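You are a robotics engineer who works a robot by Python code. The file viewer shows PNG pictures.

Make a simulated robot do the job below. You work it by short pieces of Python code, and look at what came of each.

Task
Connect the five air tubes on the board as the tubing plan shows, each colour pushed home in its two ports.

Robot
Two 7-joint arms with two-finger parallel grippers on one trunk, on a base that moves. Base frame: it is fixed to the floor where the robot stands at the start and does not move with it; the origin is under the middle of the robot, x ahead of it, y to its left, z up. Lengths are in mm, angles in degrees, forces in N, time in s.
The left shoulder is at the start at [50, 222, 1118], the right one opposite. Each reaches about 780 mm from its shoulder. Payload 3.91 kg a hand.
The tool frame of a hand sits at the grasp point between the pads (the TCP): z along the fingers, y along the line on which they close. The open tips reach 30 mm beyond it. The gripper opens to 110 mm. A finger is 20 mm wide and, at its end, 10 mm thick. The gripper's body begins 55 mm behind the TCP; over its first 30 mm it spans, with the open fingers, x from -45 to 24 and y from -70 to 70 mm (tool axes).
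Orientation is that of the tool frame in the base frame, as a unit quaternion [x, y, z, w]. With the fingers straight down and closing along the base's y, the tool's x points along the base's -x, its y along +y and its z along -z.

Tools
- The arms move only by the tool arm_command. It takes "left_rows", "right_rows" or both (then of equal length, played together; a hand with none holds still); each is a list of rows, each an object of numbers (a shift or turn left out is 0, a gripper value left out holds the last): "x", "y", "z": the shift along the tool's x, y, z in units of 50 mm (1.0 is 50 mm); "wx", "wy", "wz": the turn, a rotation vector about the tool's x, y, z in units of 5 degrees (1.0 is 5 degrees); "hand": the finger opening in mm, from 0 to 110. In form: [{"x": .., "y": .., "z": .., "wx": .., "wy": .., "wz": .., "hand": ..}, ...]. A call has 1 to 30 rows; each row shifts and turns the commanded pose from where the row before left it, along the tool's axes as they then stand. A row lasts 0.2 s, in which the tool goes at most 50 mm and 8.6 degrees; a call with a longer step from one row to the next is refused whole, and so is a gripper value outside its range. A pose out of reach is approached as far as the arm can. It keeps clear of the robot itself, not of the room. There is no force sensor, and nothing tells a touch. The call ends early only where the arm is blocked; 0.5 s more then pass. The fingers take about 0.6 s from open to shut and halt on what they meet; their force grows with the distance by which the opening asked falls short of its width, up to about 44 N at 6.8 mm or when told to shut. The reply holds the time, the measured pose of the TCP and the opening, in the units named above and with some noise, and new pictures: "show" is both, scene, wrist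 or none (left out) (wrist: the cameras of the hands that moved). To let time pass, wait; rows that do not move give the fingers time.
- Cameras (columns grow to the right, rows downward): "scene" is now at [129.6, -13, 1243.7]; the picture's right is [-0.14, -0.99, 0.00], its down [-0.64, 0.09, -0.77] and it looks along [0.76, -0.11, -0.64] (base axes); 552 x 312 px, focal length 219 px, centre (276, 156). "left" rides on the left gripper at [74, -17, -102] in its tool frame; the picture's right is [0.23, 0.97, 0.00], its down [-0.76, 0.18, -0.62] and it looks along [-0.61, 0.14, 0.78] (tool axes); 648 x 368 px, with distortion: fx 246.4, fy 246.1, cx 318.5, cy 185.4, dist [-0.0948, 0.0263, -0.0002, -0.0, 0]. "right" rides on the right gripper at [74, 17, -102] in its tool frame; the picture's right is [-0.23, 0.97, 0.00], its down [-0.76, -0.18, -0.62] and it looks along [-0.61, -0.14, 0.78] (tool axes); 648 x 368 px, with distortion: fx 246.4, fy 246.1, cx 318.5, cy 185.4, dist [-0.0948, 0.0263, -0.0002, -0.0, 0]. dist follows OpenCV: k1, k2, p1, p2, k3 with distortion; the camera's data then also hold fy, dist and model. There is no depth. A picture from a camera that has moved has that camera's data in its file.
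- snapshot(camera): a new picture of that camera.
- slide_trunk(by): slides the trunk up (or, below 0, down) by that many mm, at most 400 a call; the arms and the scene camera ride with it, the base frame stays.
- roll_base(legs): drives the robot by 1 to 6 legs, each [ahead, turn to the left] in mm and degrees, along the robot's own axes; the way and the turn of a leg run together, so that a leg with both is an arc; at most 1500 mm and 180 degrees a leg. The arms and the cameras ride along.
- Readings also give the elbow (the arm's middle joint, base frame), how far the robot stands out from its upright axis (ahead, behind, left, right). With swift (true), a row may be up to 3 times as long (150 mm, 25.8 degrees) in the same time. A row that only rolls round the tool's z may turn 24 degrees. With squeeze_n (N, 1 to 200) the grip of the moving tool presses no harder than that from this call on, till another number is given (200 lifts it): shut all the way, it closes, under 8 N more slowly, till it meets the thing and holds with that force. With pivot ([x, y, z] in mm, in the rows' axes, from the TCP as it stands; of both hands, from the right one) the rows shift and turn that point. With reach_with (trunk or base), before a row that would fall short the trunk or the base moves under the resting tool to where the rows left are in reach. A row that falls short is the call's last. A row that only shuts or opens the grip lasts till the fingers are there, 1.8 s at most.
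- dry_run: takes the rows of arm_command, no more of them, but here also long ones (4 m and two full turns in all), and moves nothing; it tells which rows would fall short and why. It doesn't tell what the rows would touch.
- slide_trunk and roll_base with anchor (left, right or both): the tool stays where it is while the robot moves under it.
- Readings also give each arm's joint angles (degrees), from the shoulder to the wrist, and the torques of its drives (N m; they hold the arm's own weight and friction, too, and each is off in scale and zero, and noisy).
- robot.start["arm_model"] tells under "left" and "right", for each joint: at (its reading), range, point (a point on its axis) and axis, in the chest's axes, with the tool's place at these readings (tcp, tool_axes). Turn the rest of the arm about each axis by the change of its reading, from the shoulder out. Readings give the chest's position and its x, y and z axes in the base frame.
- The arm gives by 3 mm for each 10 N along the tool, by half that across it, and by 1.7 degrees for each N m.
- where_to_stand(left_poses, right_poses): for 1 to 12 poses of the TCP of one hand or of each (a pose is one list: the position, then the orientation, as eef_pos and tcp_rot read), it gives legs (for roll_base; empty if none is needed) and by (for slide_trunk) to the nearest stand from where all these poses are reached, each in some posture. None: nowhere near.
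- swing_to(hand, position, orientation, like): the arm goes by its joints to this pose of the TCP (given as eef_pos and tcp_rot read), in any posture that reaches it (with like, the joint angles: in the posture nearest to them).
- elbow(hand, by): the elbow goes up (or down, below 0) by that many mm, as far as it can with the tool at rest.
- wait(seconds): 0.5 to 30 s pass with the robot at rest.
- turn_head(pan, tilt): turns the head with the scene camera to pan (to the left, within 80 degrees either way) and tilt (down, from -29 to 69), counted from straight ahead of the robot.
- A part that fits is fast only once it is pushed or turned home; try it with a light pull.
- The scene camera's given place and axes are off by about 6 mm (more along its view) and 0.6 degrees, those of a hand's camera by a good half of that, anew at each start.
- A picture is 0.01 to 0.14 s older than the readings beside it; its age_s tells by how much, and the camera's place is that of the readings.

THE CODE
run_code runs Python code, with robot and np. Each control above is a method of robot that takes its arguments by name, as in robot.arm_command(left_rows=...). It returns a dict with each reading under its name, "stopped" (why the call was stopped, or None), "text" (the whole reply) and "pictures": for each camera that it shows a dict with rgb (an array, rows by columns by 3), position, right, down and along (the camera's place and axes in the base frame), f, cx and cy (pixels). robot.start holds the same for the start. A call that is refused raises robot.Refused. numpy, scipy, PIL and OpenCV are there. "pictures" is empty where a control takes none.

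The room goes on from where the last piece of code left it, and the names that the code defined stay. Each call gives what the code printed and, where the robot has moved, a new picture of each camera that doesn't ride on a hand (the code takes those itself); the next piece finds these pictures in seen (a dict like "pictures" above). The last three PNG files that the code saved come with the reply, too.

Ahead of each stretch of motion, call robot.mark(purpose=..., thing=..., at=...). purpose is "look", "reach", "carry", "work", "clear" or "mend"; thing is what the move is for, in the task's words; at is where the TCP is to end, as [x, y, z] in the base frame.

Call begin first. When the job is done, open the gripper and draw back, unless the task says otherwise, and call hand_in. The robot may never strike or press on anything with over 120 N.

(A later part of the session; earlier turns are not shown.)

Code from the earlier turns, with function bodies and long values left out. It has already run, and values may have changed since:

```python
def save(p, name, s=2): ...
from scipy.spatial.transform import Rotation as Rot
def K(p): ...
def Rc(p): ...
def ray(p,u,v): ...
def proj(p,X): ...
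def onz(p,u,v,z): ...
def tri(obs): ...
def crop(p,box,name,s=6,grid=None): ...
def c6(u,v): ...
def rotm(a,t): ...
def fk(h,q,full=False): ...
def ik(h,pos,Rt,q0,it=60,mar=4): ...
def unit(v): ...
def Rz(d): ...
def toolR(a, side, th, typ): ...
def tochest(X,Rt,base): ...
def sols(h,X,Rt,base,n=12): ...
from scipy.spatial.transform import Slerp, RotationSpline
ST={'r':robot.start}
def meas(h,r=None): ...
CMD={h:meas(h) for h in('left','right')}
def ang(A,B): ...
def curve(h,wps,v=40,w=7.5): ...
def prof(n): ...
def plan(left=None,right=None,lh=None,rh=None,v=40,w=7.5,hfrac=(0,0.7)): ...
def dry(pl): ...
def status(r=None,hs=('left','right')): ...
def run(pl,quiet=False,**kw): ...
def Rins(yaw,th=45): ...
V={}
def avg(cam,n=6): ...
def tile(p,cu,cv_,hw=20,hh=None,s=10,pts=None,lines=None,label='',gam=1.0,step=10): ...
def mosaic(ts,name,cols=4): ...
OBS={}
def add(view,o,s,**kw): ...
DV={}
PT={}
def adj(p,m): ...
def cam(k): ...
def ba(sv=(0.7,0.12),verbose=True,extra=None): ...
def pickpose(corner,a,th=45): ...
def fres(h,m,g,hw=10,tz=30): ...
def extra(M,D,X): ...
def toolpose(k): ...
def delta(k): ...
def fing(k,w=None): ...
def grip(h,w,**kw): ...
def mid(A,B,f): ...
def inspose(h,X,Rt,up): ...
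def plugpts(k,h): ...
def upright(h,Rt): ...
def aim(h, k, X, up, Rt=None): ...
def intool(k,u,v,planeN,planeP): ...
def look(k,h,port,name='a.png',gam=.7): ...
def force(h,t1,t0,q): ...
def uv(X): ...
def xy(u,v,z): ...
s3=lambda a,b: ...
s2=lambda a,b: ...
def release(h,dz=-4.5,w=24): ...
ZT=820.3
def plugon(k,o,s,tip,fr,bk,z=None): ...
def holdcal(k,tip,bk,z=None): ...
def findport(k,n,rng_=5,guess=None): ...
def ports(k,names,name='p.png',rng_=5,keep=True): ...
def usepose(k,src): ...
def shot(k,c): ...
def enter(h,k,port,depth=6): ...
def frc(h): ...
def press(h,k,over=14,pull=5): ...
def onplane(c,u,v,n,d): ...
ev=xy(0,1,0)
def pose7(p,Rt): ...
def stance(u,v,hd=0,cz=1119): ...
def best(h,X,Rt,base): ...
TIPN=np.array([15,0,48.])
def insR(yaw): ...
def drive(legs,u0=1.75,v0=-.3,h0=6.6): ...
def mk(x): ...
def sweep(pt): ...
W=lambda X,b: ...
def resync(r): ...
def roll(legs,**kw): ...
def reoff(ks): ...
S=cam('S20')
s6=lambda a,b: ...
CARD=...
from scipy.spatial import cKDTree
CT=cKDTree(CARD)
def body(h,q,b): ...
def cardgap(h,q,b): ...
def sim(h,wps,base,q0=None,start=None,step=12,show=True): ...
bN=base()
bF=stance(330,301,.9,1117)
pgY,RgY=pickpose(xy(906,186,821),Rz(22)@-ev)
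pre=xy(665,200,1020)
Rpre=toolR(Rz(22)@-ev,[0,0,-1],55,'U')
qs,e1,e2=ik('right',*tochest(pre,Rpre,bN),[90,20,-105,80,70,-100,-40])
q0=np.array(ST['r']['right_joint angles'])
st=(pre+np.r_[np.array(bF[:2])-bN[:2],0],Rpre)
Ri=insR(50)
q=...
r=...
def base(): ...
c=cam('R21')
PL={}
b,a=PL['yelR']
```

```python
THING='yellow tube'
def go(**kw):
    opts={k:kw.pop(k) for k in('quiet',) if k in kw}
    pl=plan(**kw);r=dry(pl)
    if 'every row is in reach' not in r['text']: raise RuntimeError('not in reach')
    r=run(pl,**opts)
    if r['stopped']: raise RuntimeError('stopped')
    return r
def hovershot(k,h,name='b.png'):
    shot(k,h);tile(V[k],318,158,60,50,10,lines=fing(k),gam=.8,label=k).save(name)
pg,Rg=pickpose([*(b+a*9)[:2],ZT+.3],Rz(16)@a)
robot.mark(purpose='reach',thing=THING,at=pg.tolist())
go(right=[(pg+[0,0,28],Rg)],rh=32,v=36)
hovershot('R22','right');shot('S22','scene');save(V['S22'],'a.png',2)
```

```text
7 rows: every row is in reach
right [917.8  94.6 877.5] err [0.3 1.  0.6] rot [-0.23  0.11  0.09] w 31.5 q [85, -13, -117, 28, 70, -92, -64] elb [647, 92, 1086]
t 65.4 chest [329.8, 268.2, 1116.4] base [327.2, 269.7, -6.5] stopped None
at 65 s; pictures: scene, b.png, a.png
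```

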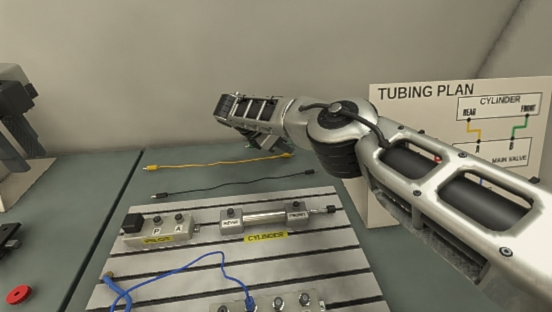

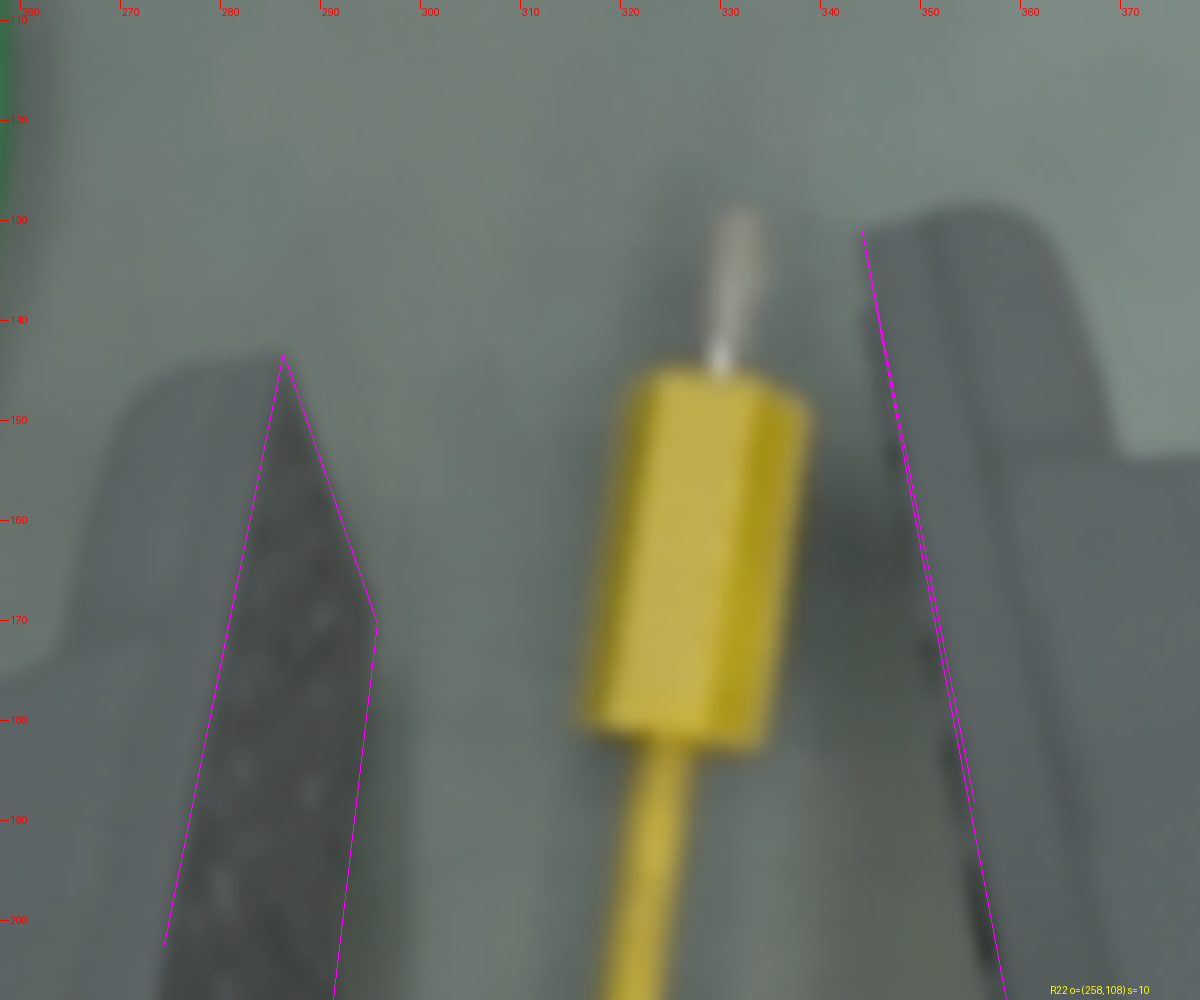

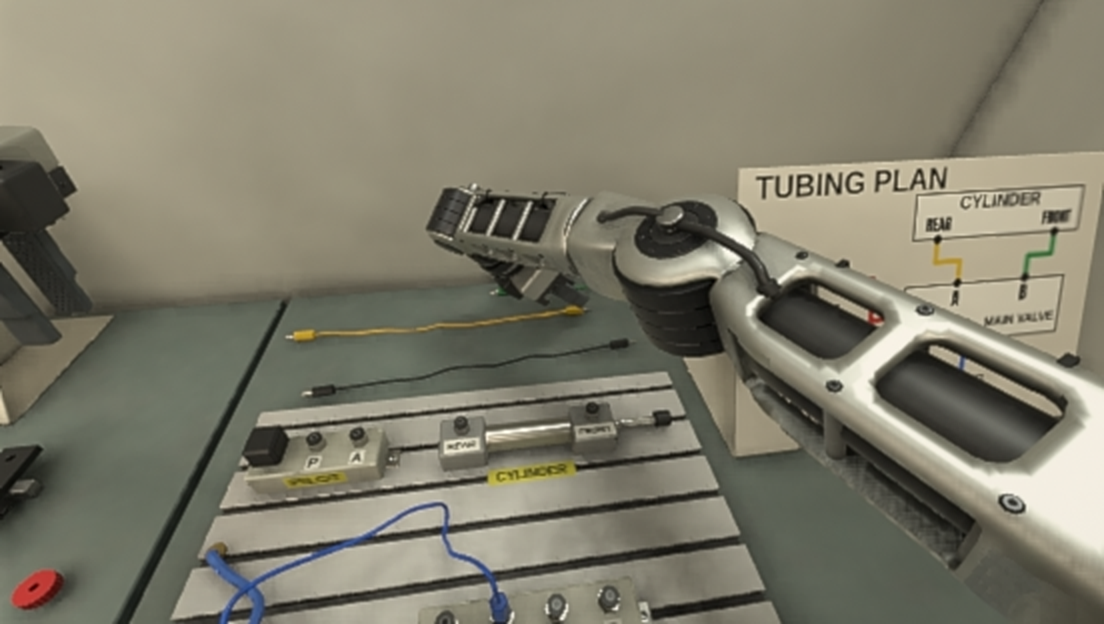

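```python
def grasp(h,k,tip,fr,bk,yaw=0,d=9,o=(258,108),s=10,zc=.3,Rg=None,close=True):
    t,f,b,a=plugon(k,o,s,tip,fr,bk)
    pg,Rg_=pickpose([*(b+a*d)[:2],ZT+zc],Rz(yaw)@a);dl=delta(k)[0];pg=pg-dl*.7;print('delta',dl.round(1))
    go(**{h:[(pg+[0,0,8],Rg_),(pg,Rg_)]},v=14)
    shot(k+'d',h)
    if close: grip(h,0)
    shot(k+'g',h)
    mosaic([tile(V[x],318,150,35,45,10,lines=fing(x),pts=proj(cam(x),[t,f,b]),gam=.8,label=x) for x in(k+'d',k+'g')],'b.png')
grasp('right','R22',(745,208),(718,392),(670,735),yaw=16,d=10)
```

```text
tip [917.7  49.2 825.9] back [921.5  87.2 825.9] sleeve 24.7 stem 13.6 dir -95.8
delta [ 0.1  0.4 -0. ]
4 rows: every row is in reach
right [919.6  90.7 849.4] err [ 1.7 -0.3  0.5] rot [-0.2   0.12  0.09] w 31.5 q [78, -19, -118, 11, 68, -89, -70] elb [632, 124, 1051]
t 66.4 chest [329.7, 268.3, 1116.3] base [327.2, 269.7, -6.5] stopped None
right [918.2  91.8 849.9] err [0.3 0.8 1. ] rot [-0.25 -0.19  0.39] w 11.9 q [80, -19, -123, 14, 74, -88, -68] elb [636, 121, 1057]
t 67.3 chest [329.5, 268.3, 1115.8] base [327.2, 269.7, -6.5] stopped None
at 67 s; pictures: scene, b.png
```

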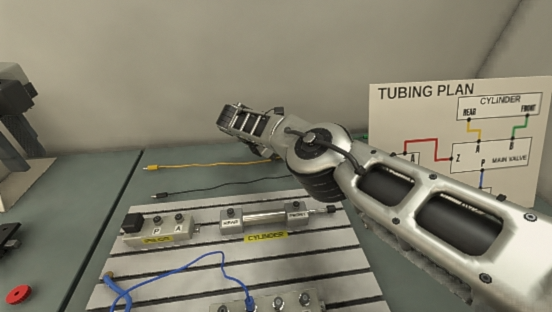

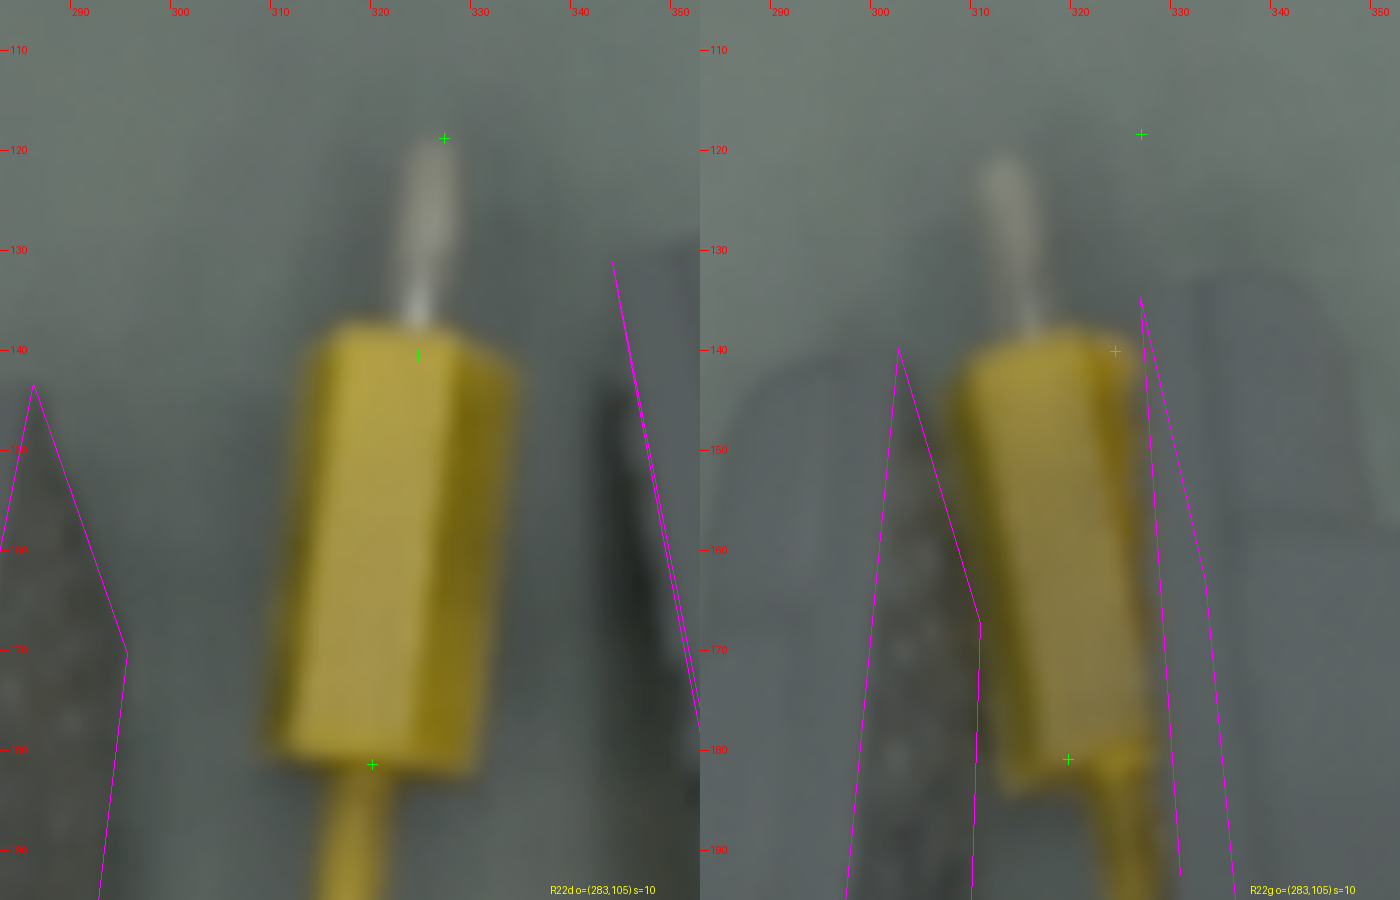

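```python
holdcal('R22g',(313,120.3),(323.8,181.8))
Ri=upright('right',insR(50));p0,R0_=CMD['right'];ph=inspose('right',PT['REAR'],Ri,26)
wps=[(p0+xy(-12,0,45),R0_),(xy(780,280,985),mid(R0_,Ri,.65)),(ph+xy(6,-2,18),Ri),(ph,Ri)]
sim('right',wps+[(ph-[0,0,54],Ri)],base())
robot.mark(purpose='carry',thing=THING,at=ph.tolist())
go(right=wps,v=36)
def inshot(k,h,port,extra_=()):
    shot(k,h);X=plugpts(k,h);save(V[k],'a.png');tile(V[k],320,120,50,70,8,pts=proj(cam(k),np.r_[X,[PT[port]]]),gam=.7,label=k).save('b.png');ports(k,[port,*extra_],keep=False)
inshot('R23','right','REAR',['pA'])
```

```text
TIP [13.   -0.48 46.26] back [-14.1   -0.22  19.05] len 38.4 [ 0.706 -0.007  0.708]
right [889. 196. 894.] [91, -9, -121, 39, 76, -95, -58] worst 0.1 elb [ 638.  147. 1109.] card 110
right [780. 280. 985.] [100, 24, -94, 96, 88, -76, 3] worst 0.0 elb [ 623.  -19. 1164.] card 94
right [677. 321. 967.] [88, 35, -91, 131, 51, -60, 57] worst 0.0 elb [ 603.  -71. 1107.] card 113
right [671. 323. 949.] [86, 34, -93, 132, 47, -60, 58] worst 0.0 elb [ 603.  -69. 1095.] card 118
right [671. 323. 895.] [78, 34, -98, 129, 36, -57, 60] worst 0.0 elb [ 599.  -67. 1060.] card 104
17 rows: every row is in reach
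right [702.4 242.7 948.7] err [-0.9 -0.6 -0.1] rot [ 0.18  0.01 -0.11] w 11.9 q [81, 34, -90, 131, 45, -62, 56] elb [590, -137, 1084]
t 71.1 chest [327.3, 266.5, 1123.4] base [327.3, 269.7, -6.5] stopped None
REAR [304.5  82.8] score 21.8 d [-1.2  0.7]
pA [390.9 108.8] score 0.5 d [-1.6 -0.4]
at 71 s; pictures: scene, a.png, b.png, p.png
```

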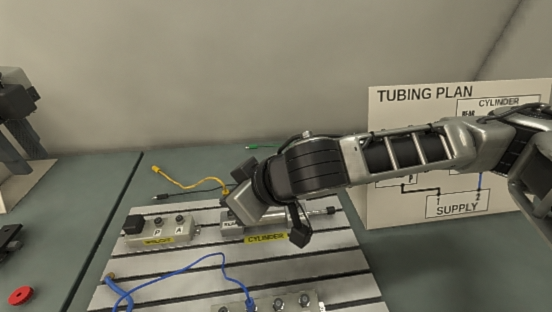

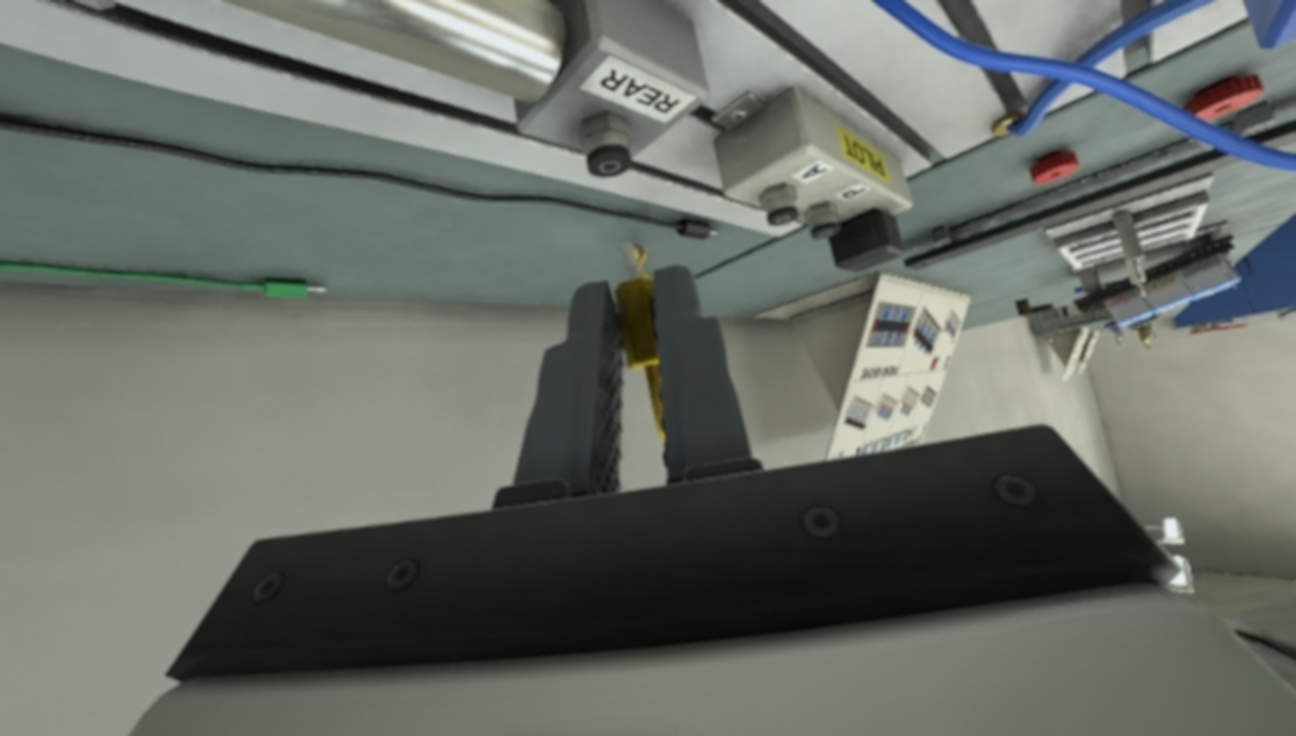

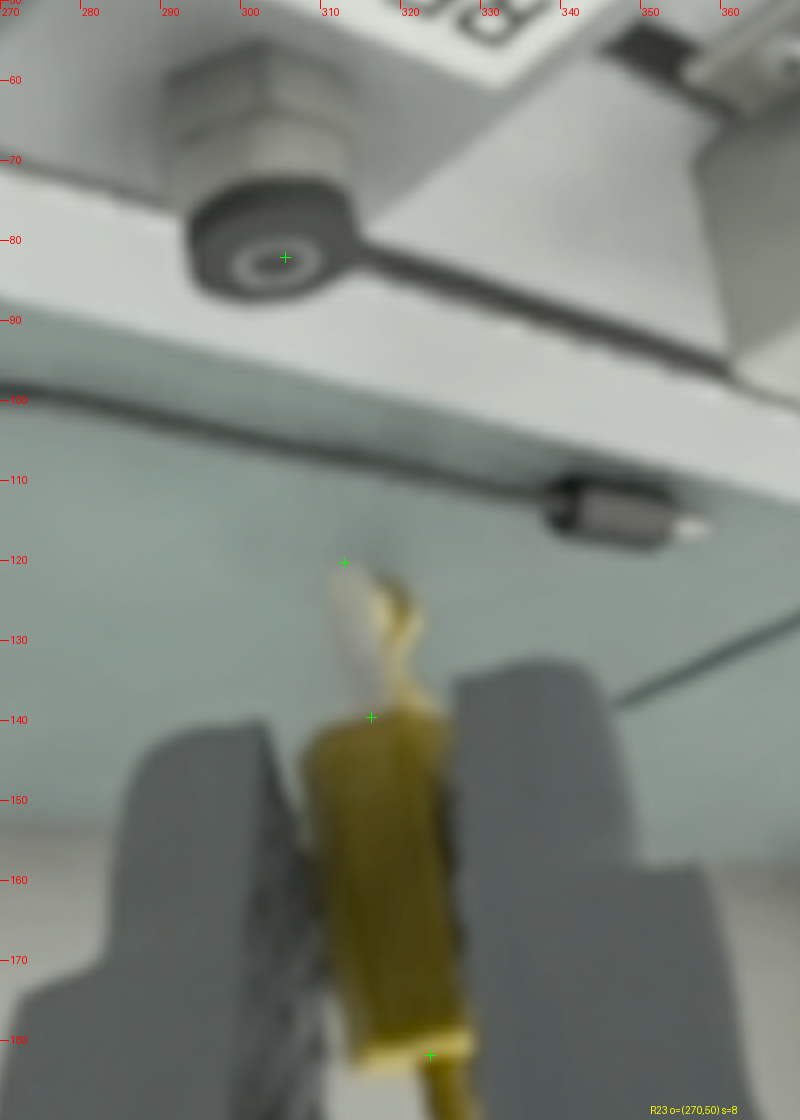

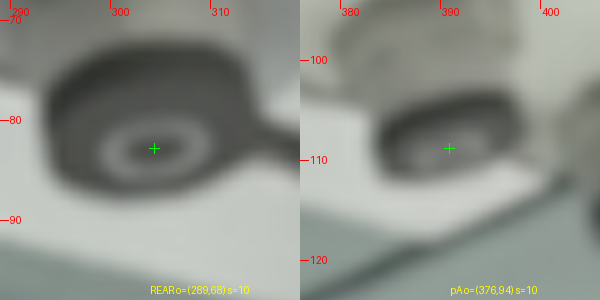

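```python
OBS[('R23','REAR')]=(304.5,82.8);OBS[('R21','FRONT')]=(429.5,202.0);OBS[('R21','B')]=(588.5,256.3);OBS[('R20','FRONT')]=(311.4,143.0);OBS[('R20','REAR')]=(407.1,134.4);OBS[('R20','pA')]=(473.7,128.9);OBS[('R20','pP')]=(499.1,126.7);OBS[('L20','S1')]=(237.8,169.4)
def reba(k=None):
    ba(extra=extra,verbose=False)
    if k: print(k,DV[k].round(2))
reba('R23');print({n:uv(PT[n]).round(1).tolist() for n in['FRONT','REAR','pA','pP']})
def approach(h,k,port,k2,up=3.5,others=()):
    tg=aim(h,k,PT[port],up);go(**{h:[tg]},v=15)
    look(k2,h,port,'b.png');ports(k2,[port,*others]);reba(k2);print('tip-port',(plugpts(k2,h)[0]-PT[port]).round(2))
approach('right','R23','REAR','R24')
```

```text
R23 [ 0.35 -0.22 -0.07  0.02  0.03  0.01]
{'FRONT': [685.7, 205.1, 880.8], 'REAR': [686.3, 340.3, 880.8], 'pA': [685.6, 440.1, 881.6], 'pP': [685.5, 480.1, 881.6]}
3 rows: every row is in reach
right [704.  242.4 926.1] err [-0.4 -0.4 -0.3] rot [-0.13 -0.25  0.08] w 11.9 q [78, 34, -92, 130, 41, -60, 56] elb [586, -134, 1065]
t 72.1 chest [327.2, 266.5, 1123.4] base [327.2, 269.7, -6.5] stopped None
tip - port [ 1.2 -0.3  3.6] torques [9.53, 2.02, 4.8, 1.53, -0.58, 0.45, -0.08]
REAR [312.7 114.7] score 11.2 d [-0.8  0.7]
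R24 [ 0.29 -0.25 -0.07  0.02  0.02  0.01]
tip-port [0.76 0.01 3.34]
at 72 s; pictures: scene, b.png, p.png
```

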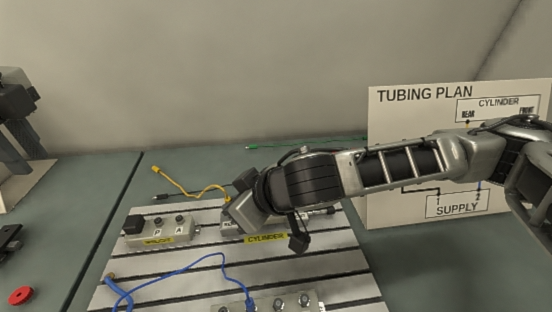

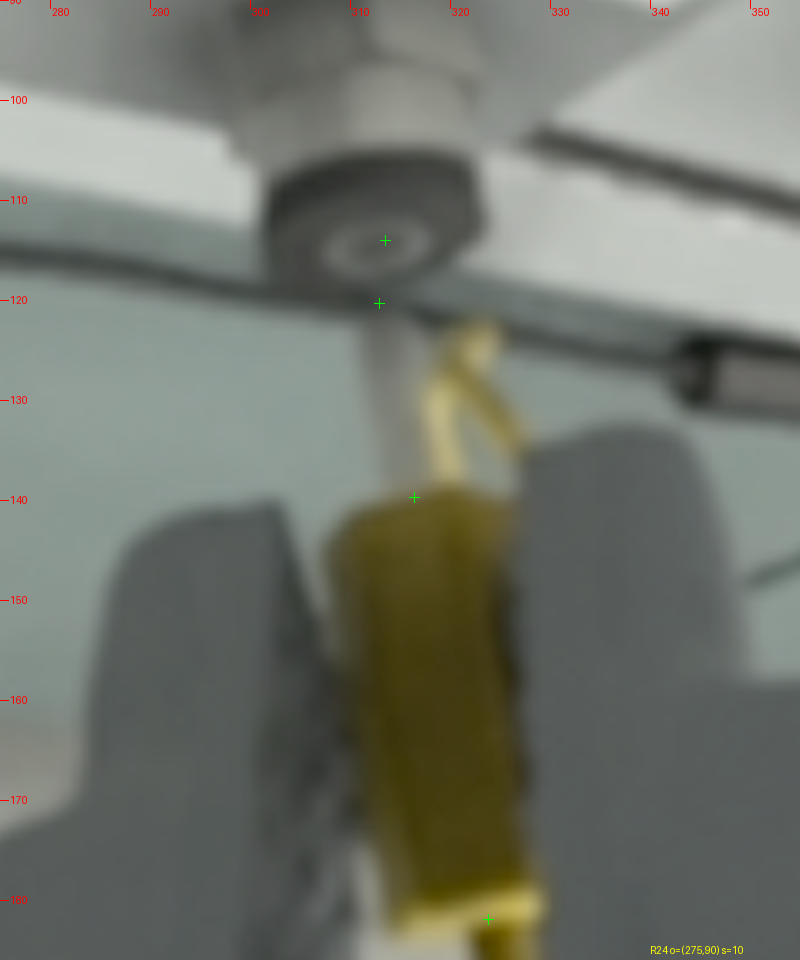

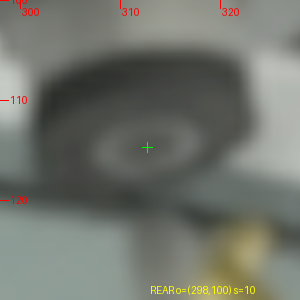

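```python
enter('right','R24','REAR');print(frc('right'));look('R25','right','REAR','b.png')
```

```text
tip-port [0.76 0.01 3.34]
right [703.3 242.6 916.9] err [-0.3 -0.2 -0.1] rot [ 0.11 -0.27  0.15] w 11.9 q [76, 34, -93, 130, 39, -60, 56] elb [582, -138, 1060]
t 73.2 chest [327.0, 266.5, 1123.4] base [327.2, 269.7, -6.5] stopped None
[-1.5 -1.5  2.8]
tip - port [-0.1 -0.5 -5.7] torques [9.04, 1.81, 4.09, 0.83, -0.44, 0.02, -0.05]
at 73 s; pictures: scene, b.png
```

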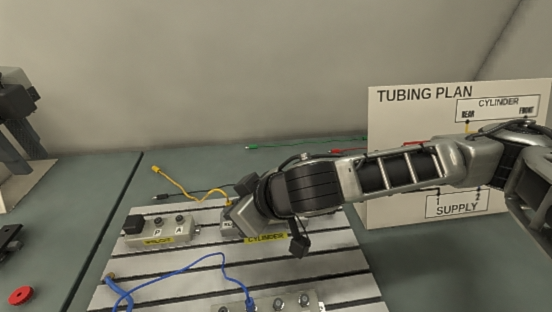

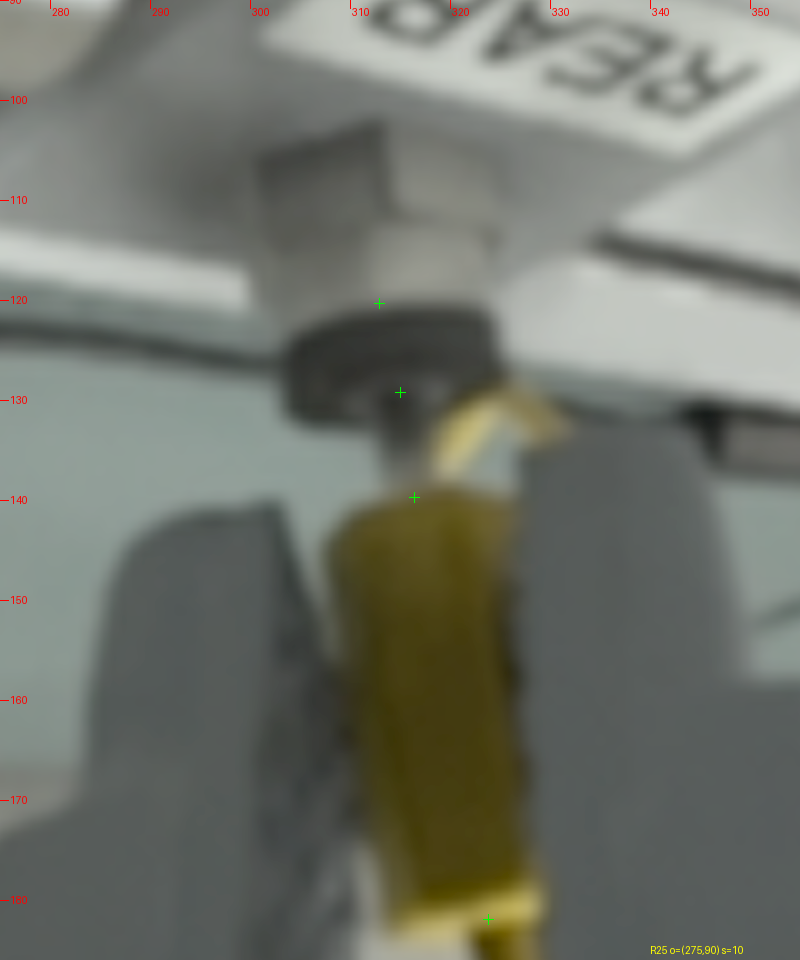

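```python
press('right','R26',over=11,pull=4.5)
```

```text
right [702.6 241.2 909.1] err [-1.  -1.6 11.1] rot [ 0.8  -1.88  0.06] w 11.9 q [74, 35, -93, 130, 34, -59, 57] elb [581, -142, 1051]
t 74.5 chest [328.2, 268.0, 1121.6] base [327.3, 269.7, -6.5] stopped None
press force [ 0.2 -2.6 20.7]
right [703.8 242.3 910.9] err [ 0.2 -0.5 -2.6] rot [-0.22 -0.01  0.08] w 11.8 q [75, 34, -93, 130, 38, -60, 56] elb [584, -137, 1056]
t 75.5 chest [329.0, 268.7, 1121.9] base [327.3, 269.8, -6.5] stopped None
pull force [ 0.6  0.6 -6.3]
at 76 s; pictures: scene, a.png
```

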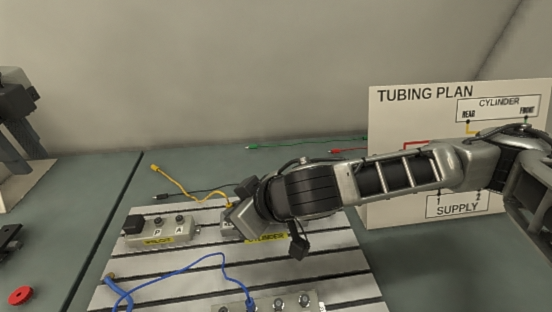

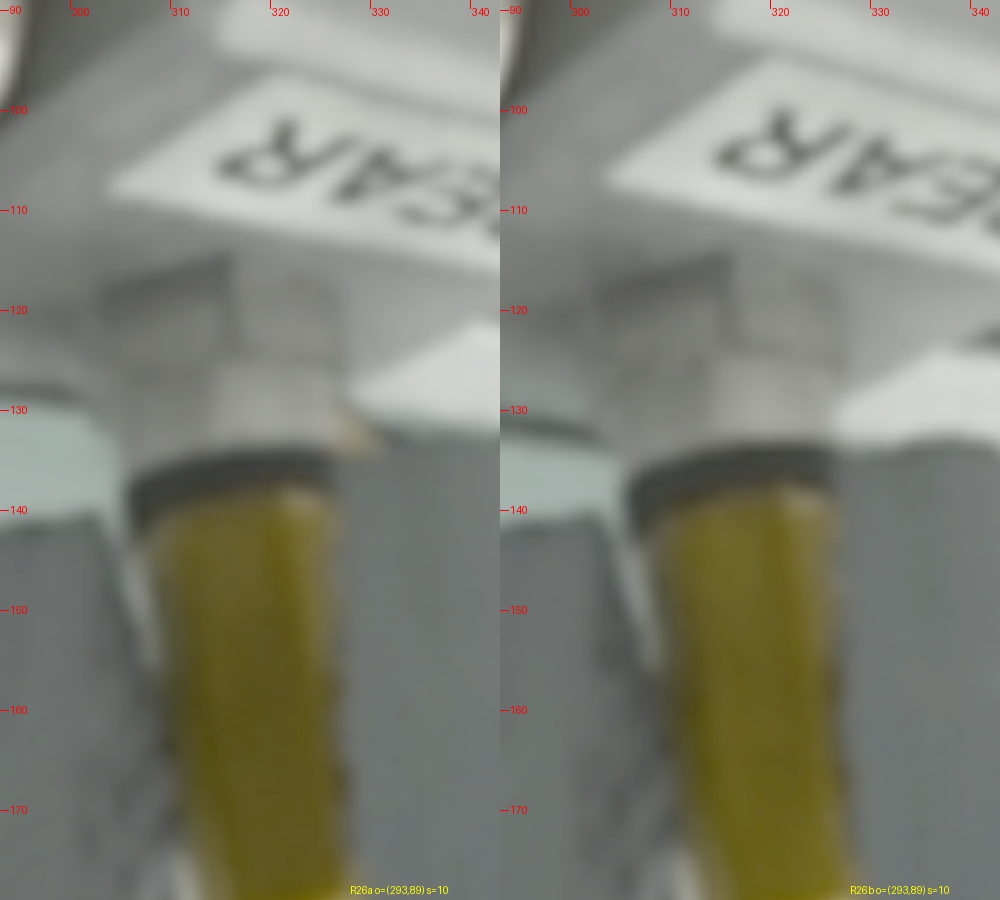

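```python
p0,R0_=CMD['right'];p0=p0-[0,0,4]
Rr=mid(R0_,Rpre,.75);wR=[(p0-R0_[:,2]*32+[0,0,8],R0_),(xy(680,255,1010),mid(R0_,Rr,.4)),(xy(725,180,1070),Rr)]
sim('right',wR,base())
robot.mark(purpose='clear',thing=THING,at=wR[-1][0].tolist())
release('right',dz=-4)
go(right=wR,v=38)
shot('S27','scene');shot('L27','left');save(V['S27'],'a.png',3)
usepose('L27','free');tile(V['L27'],420,165,50,50,8,gam=.8).save('b.png')
```

```text
right [657. 305. 940.] [79, 38, -91, 136, 43, -62, 56] worst 0.1 elb [ 587.  -87. 1074.] card 108
right [ 680.  255. 1010.] [100, 38, -87, 124, 86, -75, 19] worst 0.0 elb [ 589.  -85. 1165.] card 126
right [ 725.  180. 1070.] [112, 29, -92, 103, 97, -105, -24] worst 0.0 elb [ 597.  -43. 1223.] card 110
13 rows: every row is in reach
right [ 740.5   95.8 1069.5] err [-0.4  0.3 -0.5] rot [-0.07  0.14  0.26] w 23.5 q [116, 28, -96, 102, 99, -102, -25] elb [584, -110, 1235]
t 79.5 chest [328.3, 266.9, 1121.1] base [327.2, 269.7, -6.5] stopped None
at 79 s; pictures: scene, a.png, b.png
```

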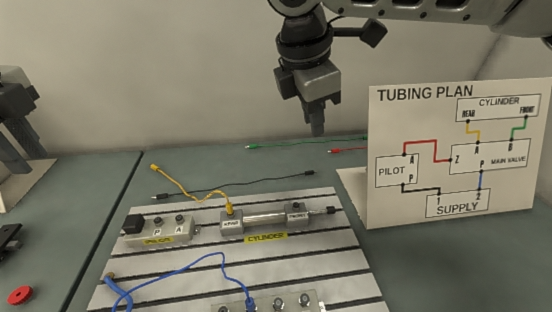

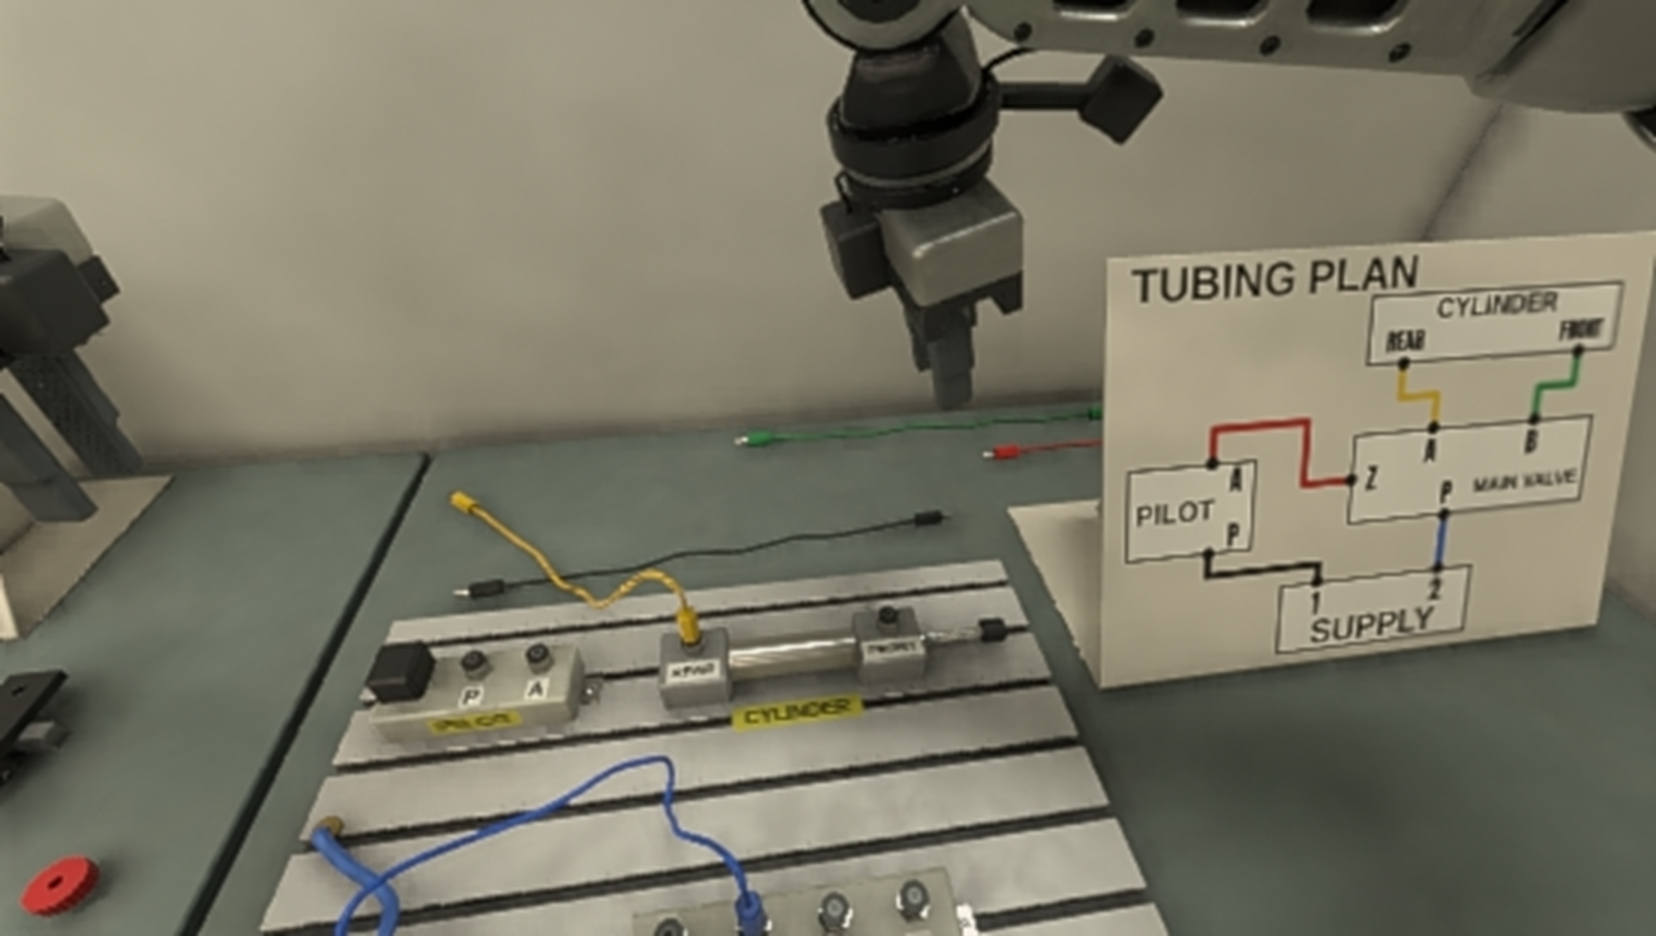

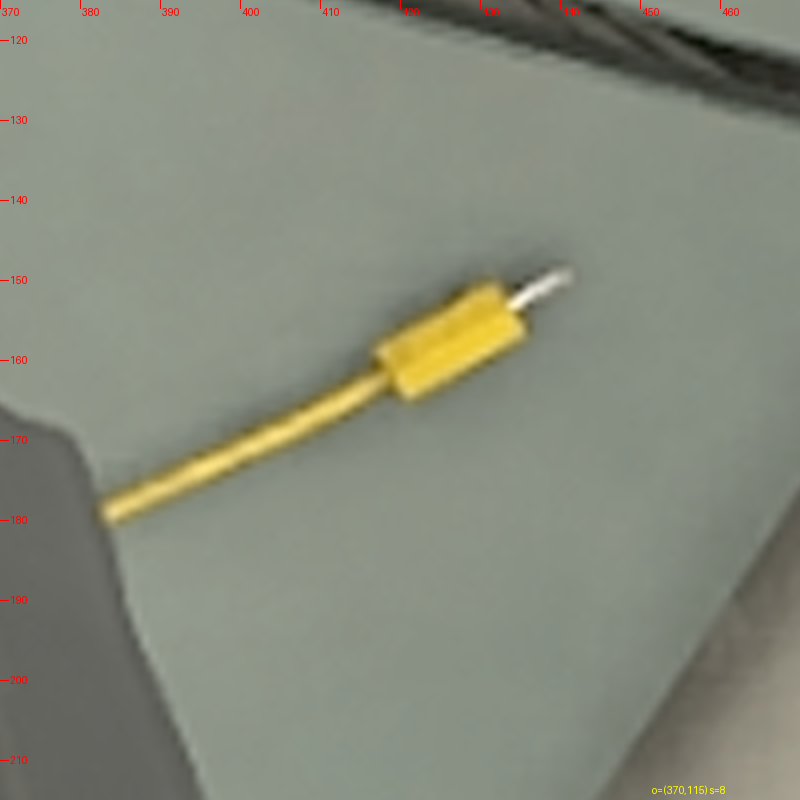

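```python
t,f,b,a=plugon('L27',(370,115),8,(571,273),(507,308),(390,376))
pg,Rg=pickpose([*(b+a*8)[:2],ZT+.3],a)
wL=[(pg+xy(-35,10,85),mid(CMD['left'][1],Rg,.8)),(pg+[0,0,28],Rg)];wR=[(xy(700,80,1095),None)]
q,_=sim('left',wL+[(pg,Rg)],base());sim('right',wR,base())
Ri=insR(-10);w2=[(pg+[0,0,45],Rg),(xy(830,480,980),mid(Rg,Ri,.5)),(xy(770,390,1015),Ri)]
q,_=sim('left',w2,base(),q,(pg,Rg));bN=stance(80,304,0,1119)
sim('left',[(PT['A']+[0,0,26]-Ri@TIPN,Ri),(PT['A']-[0,0,28]-Ri@TIPN,Ri)],bN,q,(xy(770-217,390,1015),Ri))
robot.mark(purpose='reach',thing=THING,at=pg.tolist())
go(left=wL,right=wR,lh=28,v=38)
hovershot('L28','left')
```

```text
tip [981.7 467.9 825.9] back [953.9 442.5 825.9] sleeve 24.6 stem 13.0 dir 42.4
left [858. 555. 934.] [96, 34, -105, 87, 60, -90, -66] worst 0.0 elb [ 603.  674. 1142.] card 356
left [893. 545. 877.] [90, 26, -111, 78, 50, -82, -68] worst 0.1 elb [ 620.  641. 1113.] card 337
left [893. 545. 849.] [87, 25, -112, 76, 48, -80, -67] worst 0.0 elb [ 621.  635. 1098.] card 337
right [ 700.   80. 1095.] [120, 47, -96, 112, 99, -106, -34] worst 0.1 elb [ 534. -124. 1229.] card 55
left [893. 545. 894.] [92, 27, -111, 80, 51, -84, -69] worst 0.0 elb [ 619.  644. 1121.] card 337
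left [830. 480. 980.] [92, 38, -87, 99, 65, -89, -10] worst 0.0 elb [ 592.  693. 1129.] card 335
left [ 770.  390. 1015.] [81, 38, -75, 123, 47, -88, 70] worst 0.0 elb [ 590.  692. 1089.] card 268
left [493. 273. 952.] [76, 14, -85, 120, 34, -99, 88] worst 0.0 elb [ 416.  577. 1051.] card 252
left [493. 273. 898.] [71, 14, -92, 118, 26, -94, 90] worst 0.0 elb [ 408.  581. 1025.] card 235
10 rows: every row is in reach
left [948.4 436.1 875.4] err [-0.9 -2.3 -1.5] rot [-0.18  0.12  0.22] w 27.9 q [89, 26, -110, 78, 49, -83, -68] elb [691, 562, 1110]
right [7.048e+02 1.000e-01 1.095e+03] err [0.2 1.1 0. ] rot [0.01 0.06 0.28] w 23.5 q [124, 47, -100, 112, 101, -104, -35] elb [510, -182, 1236]
t 81.8 chest [329.6, 267.6, 1121.4] base [327.2, 269.7, -6.5] stopped None
at 82 s; pictures: scene, b.png
```

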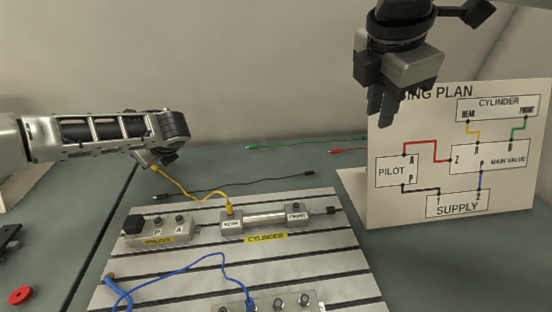

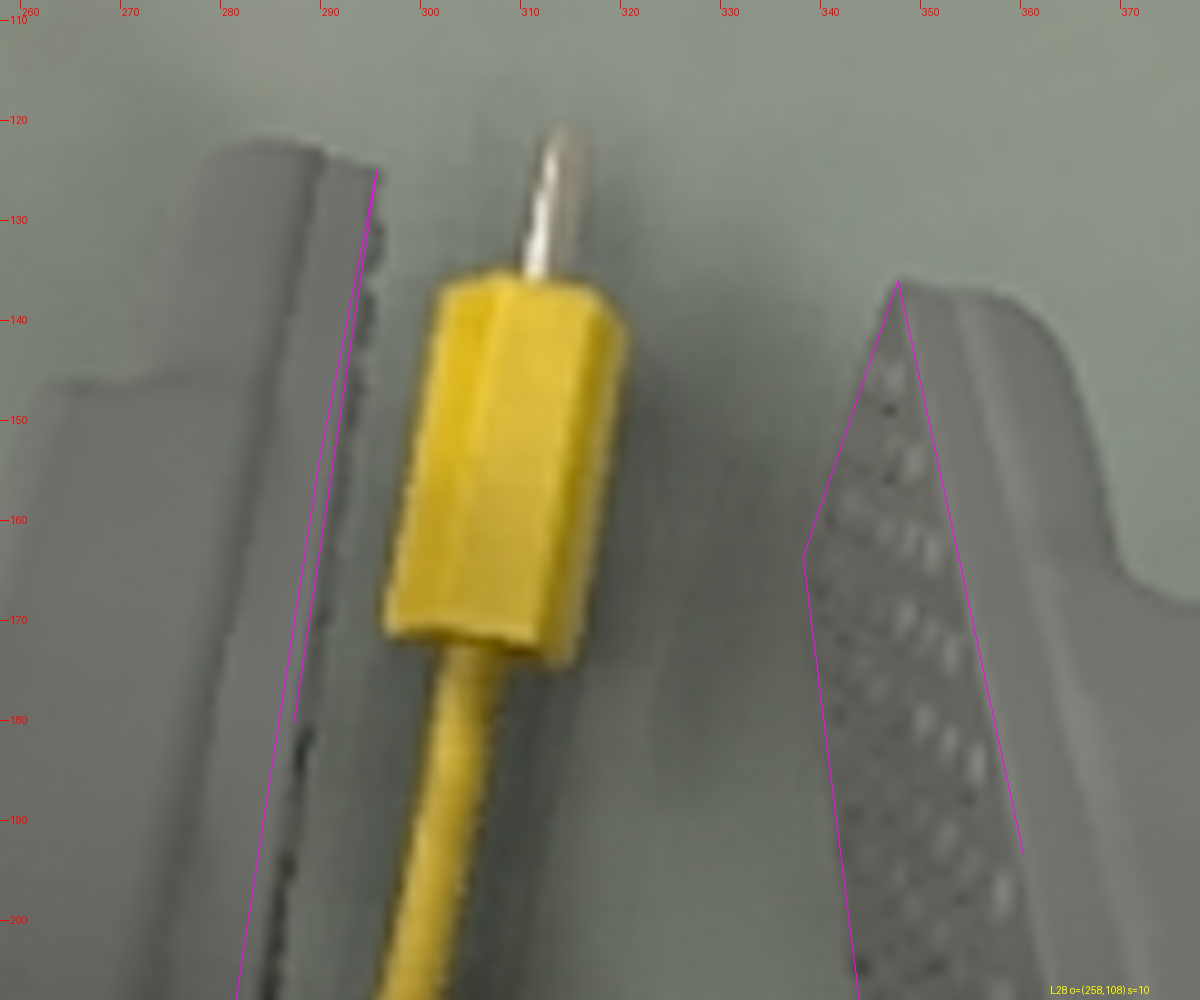

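```python
grasp('left','L28',(569,123),(535,311),(478,646),d=8.5)
```

```text
tip [982.5 470.8 825.9] back [954.2 445.  825.9] sleeve 24.2 stem 14.1 dir 42.3
delta [-0.4 -0.6 -1. ]
4 rows: every row is in reach
left [948.3 441.4 849.9] err [-2.  -0.2  0.3] rot [-0.32  0.06  0.33] w 27.9 q [88, 25, -113, 76, 49, -80, -66] elb [689, 562, 1100]
t 82.9 chest [328.7, 267.6, 1119.5] base [327.2, 269.7, -6.5] stopped None
left [948.2 441.4 849.8] err [-2.1 -0.2  0.2] rot [-0.27  0.01 -0.06] w 11.6 q [88, 25, -113, 76, 48, -79, -66] elb [691, 562, 1100]
t 83.5 chest [328.7, 267.5, 1119.6] base [327.2, 269.7, -6.5] stopped None
at 84 s; pictures: scene, b.png
```

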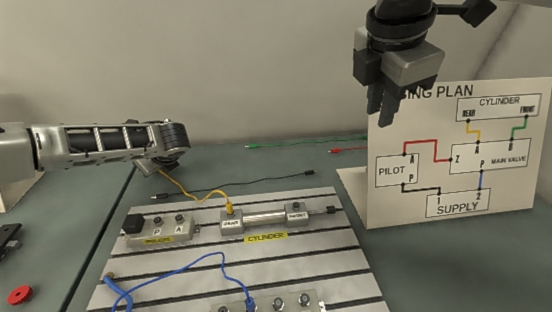

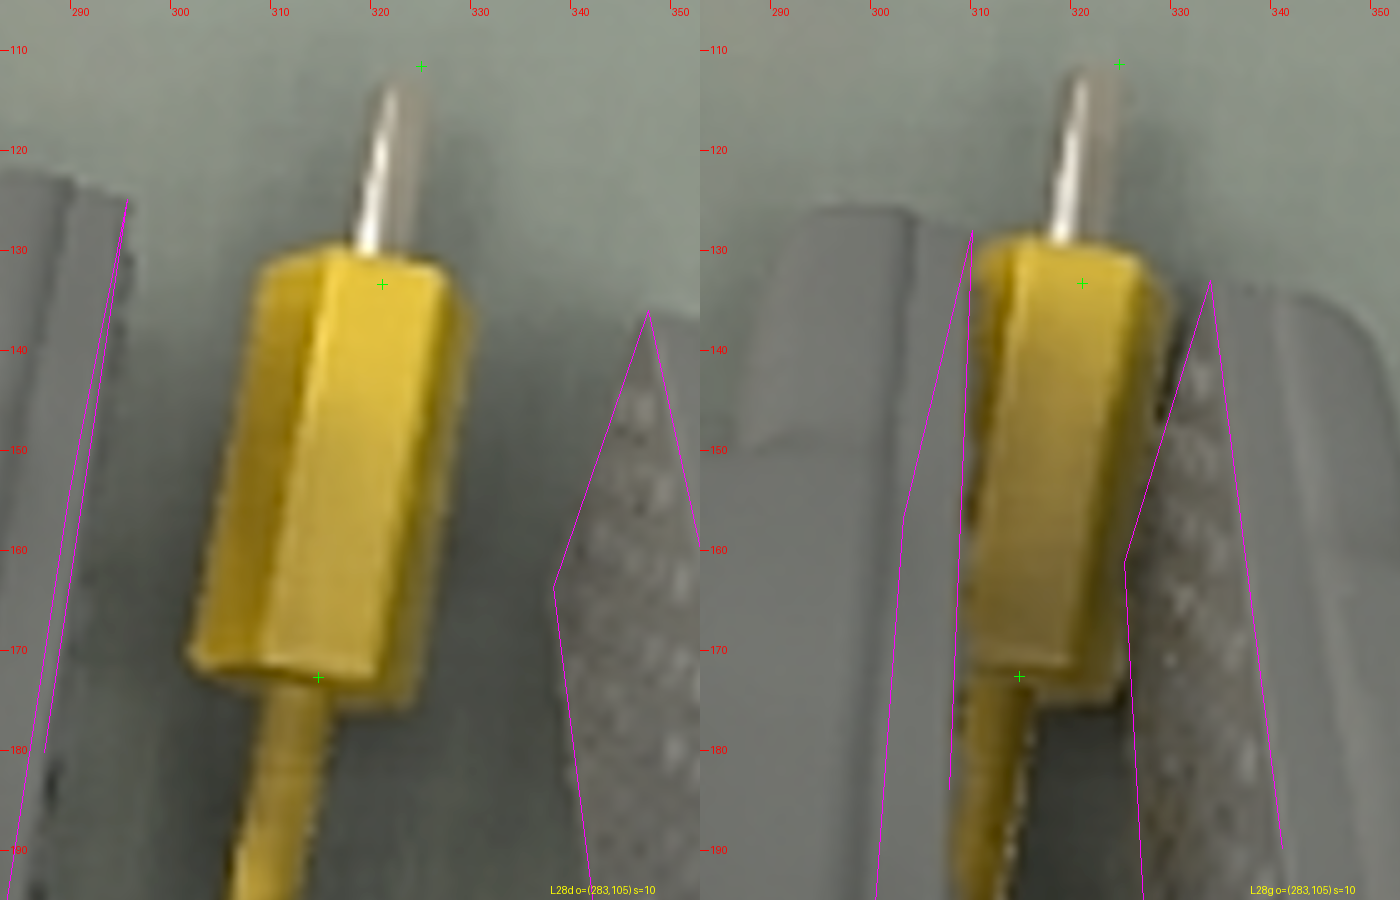

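```python
holdcal('L28g',(322.6,111.3),(313.2,173))
Ri=upright('left',insR(-10));p0,R0_=CMD['left']
ph=inspose('left',PT['A'],Ri,26)
robot.mark(purpose='carry',thing=THING,at=ph.tolist())
go(left=[(p0+xy(-6,-6,45),R0_),(xy(830,470,980),mid(R0_,Ri,.5)),(xy(765,350,1015),Ri)],v=38)
shot('S29','scene');save(V['S29'],'a.png',2)
```

```text
TIP [13.86 -0.41 47.76] back [-13.4    0.1   20.61] len 38.5 [ 0.708 -0.013  0.706]
22 rows: every row is in reach
left [ 799.7  259.1 1014.6] err [-0.5 -0.7 -0.4] rot [-0.08 -0.06 -0.05] w 11.9 q [83, 29, -76, 120, 45, -92, 74] elb [684, 576, 1087]
t 88.3 chest [328.6, 267.2, 1117.8] base [327.3, 269.7, -6.5] stopped None
at 88 s; pictures: scene, a.png
```

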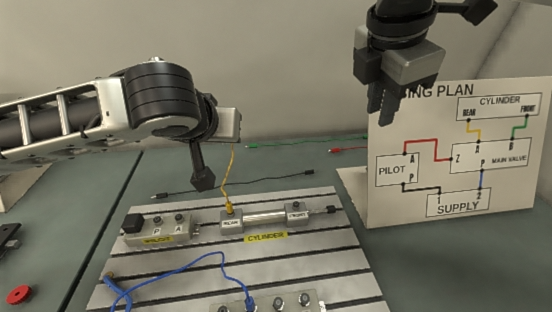

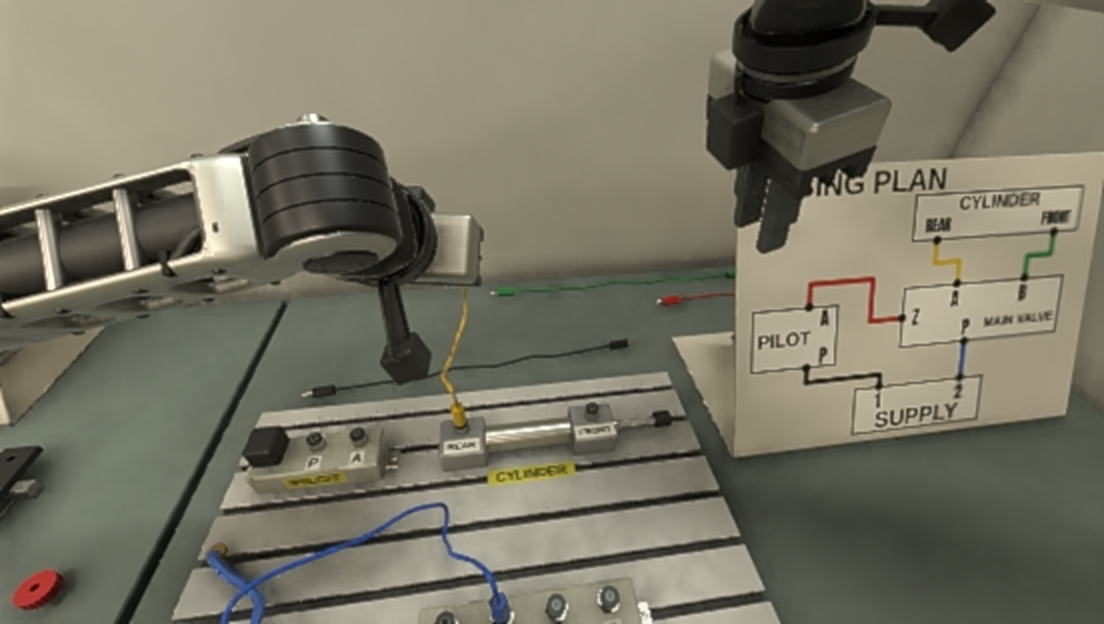

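```python
roll([[-215,0]])
shot('L30','left');shot('R30','right');reoff(['L30','R30'])
go(left=[(ph+[0,0,20],Ri),(ph,Ri)],v=30)
inshot('L31','left','A',['B','Z']);shot('S31','scene');save(V['S31'],'c.png',2)
```

```text
left [ 588.   283.  1016.3] err [-1.  -3.5  1.3] rot [-0.04 -0.07 -0.46] w 11.9 q [83, 29, -76, 120, 45, -92, 74] elb [474, 603, 1092]
right [ 492.5   21.7 1095.9] err [-2.3 -3.6  0.9] rot [ 0.02  0.04 -0.18] w 23.5 q [124, 47, -99, 112, 101, -105, -35] elb [299, -161, 1235]
t 90.2 chest [117.4, 291.5, 1117.7] base [119.3, 290.7, -6.2] stopped None
base uv [ 83.1 303.1   0. ] heading rel 0.4
offset [-1.5 -2.9  0. ]
6 rows: every row is in reach
left [520.9 213.4 951.3] err [ 0.8 -0.7 -0. ] rot [ 0.03 -0.12 -0.64] w 11.9 q [77, 14, -86, 120, 34, -99, 88] elb [481, 522, 1055]
t 92.5 chest [116.0, 290.9, 1120.2] base [119.3, 291.0, -6.4] stopped None
A [327.4  71.6] score 57.1 d [-1.3 -0.6]
B [264.8  64.4] score 59.8 d [-1.3 -0.1]
Z [453.9  89.9] score 51.5 d [ 0.1 -1.3]
at 93 s; pictures: scene, b.png, p.png, c.png
```

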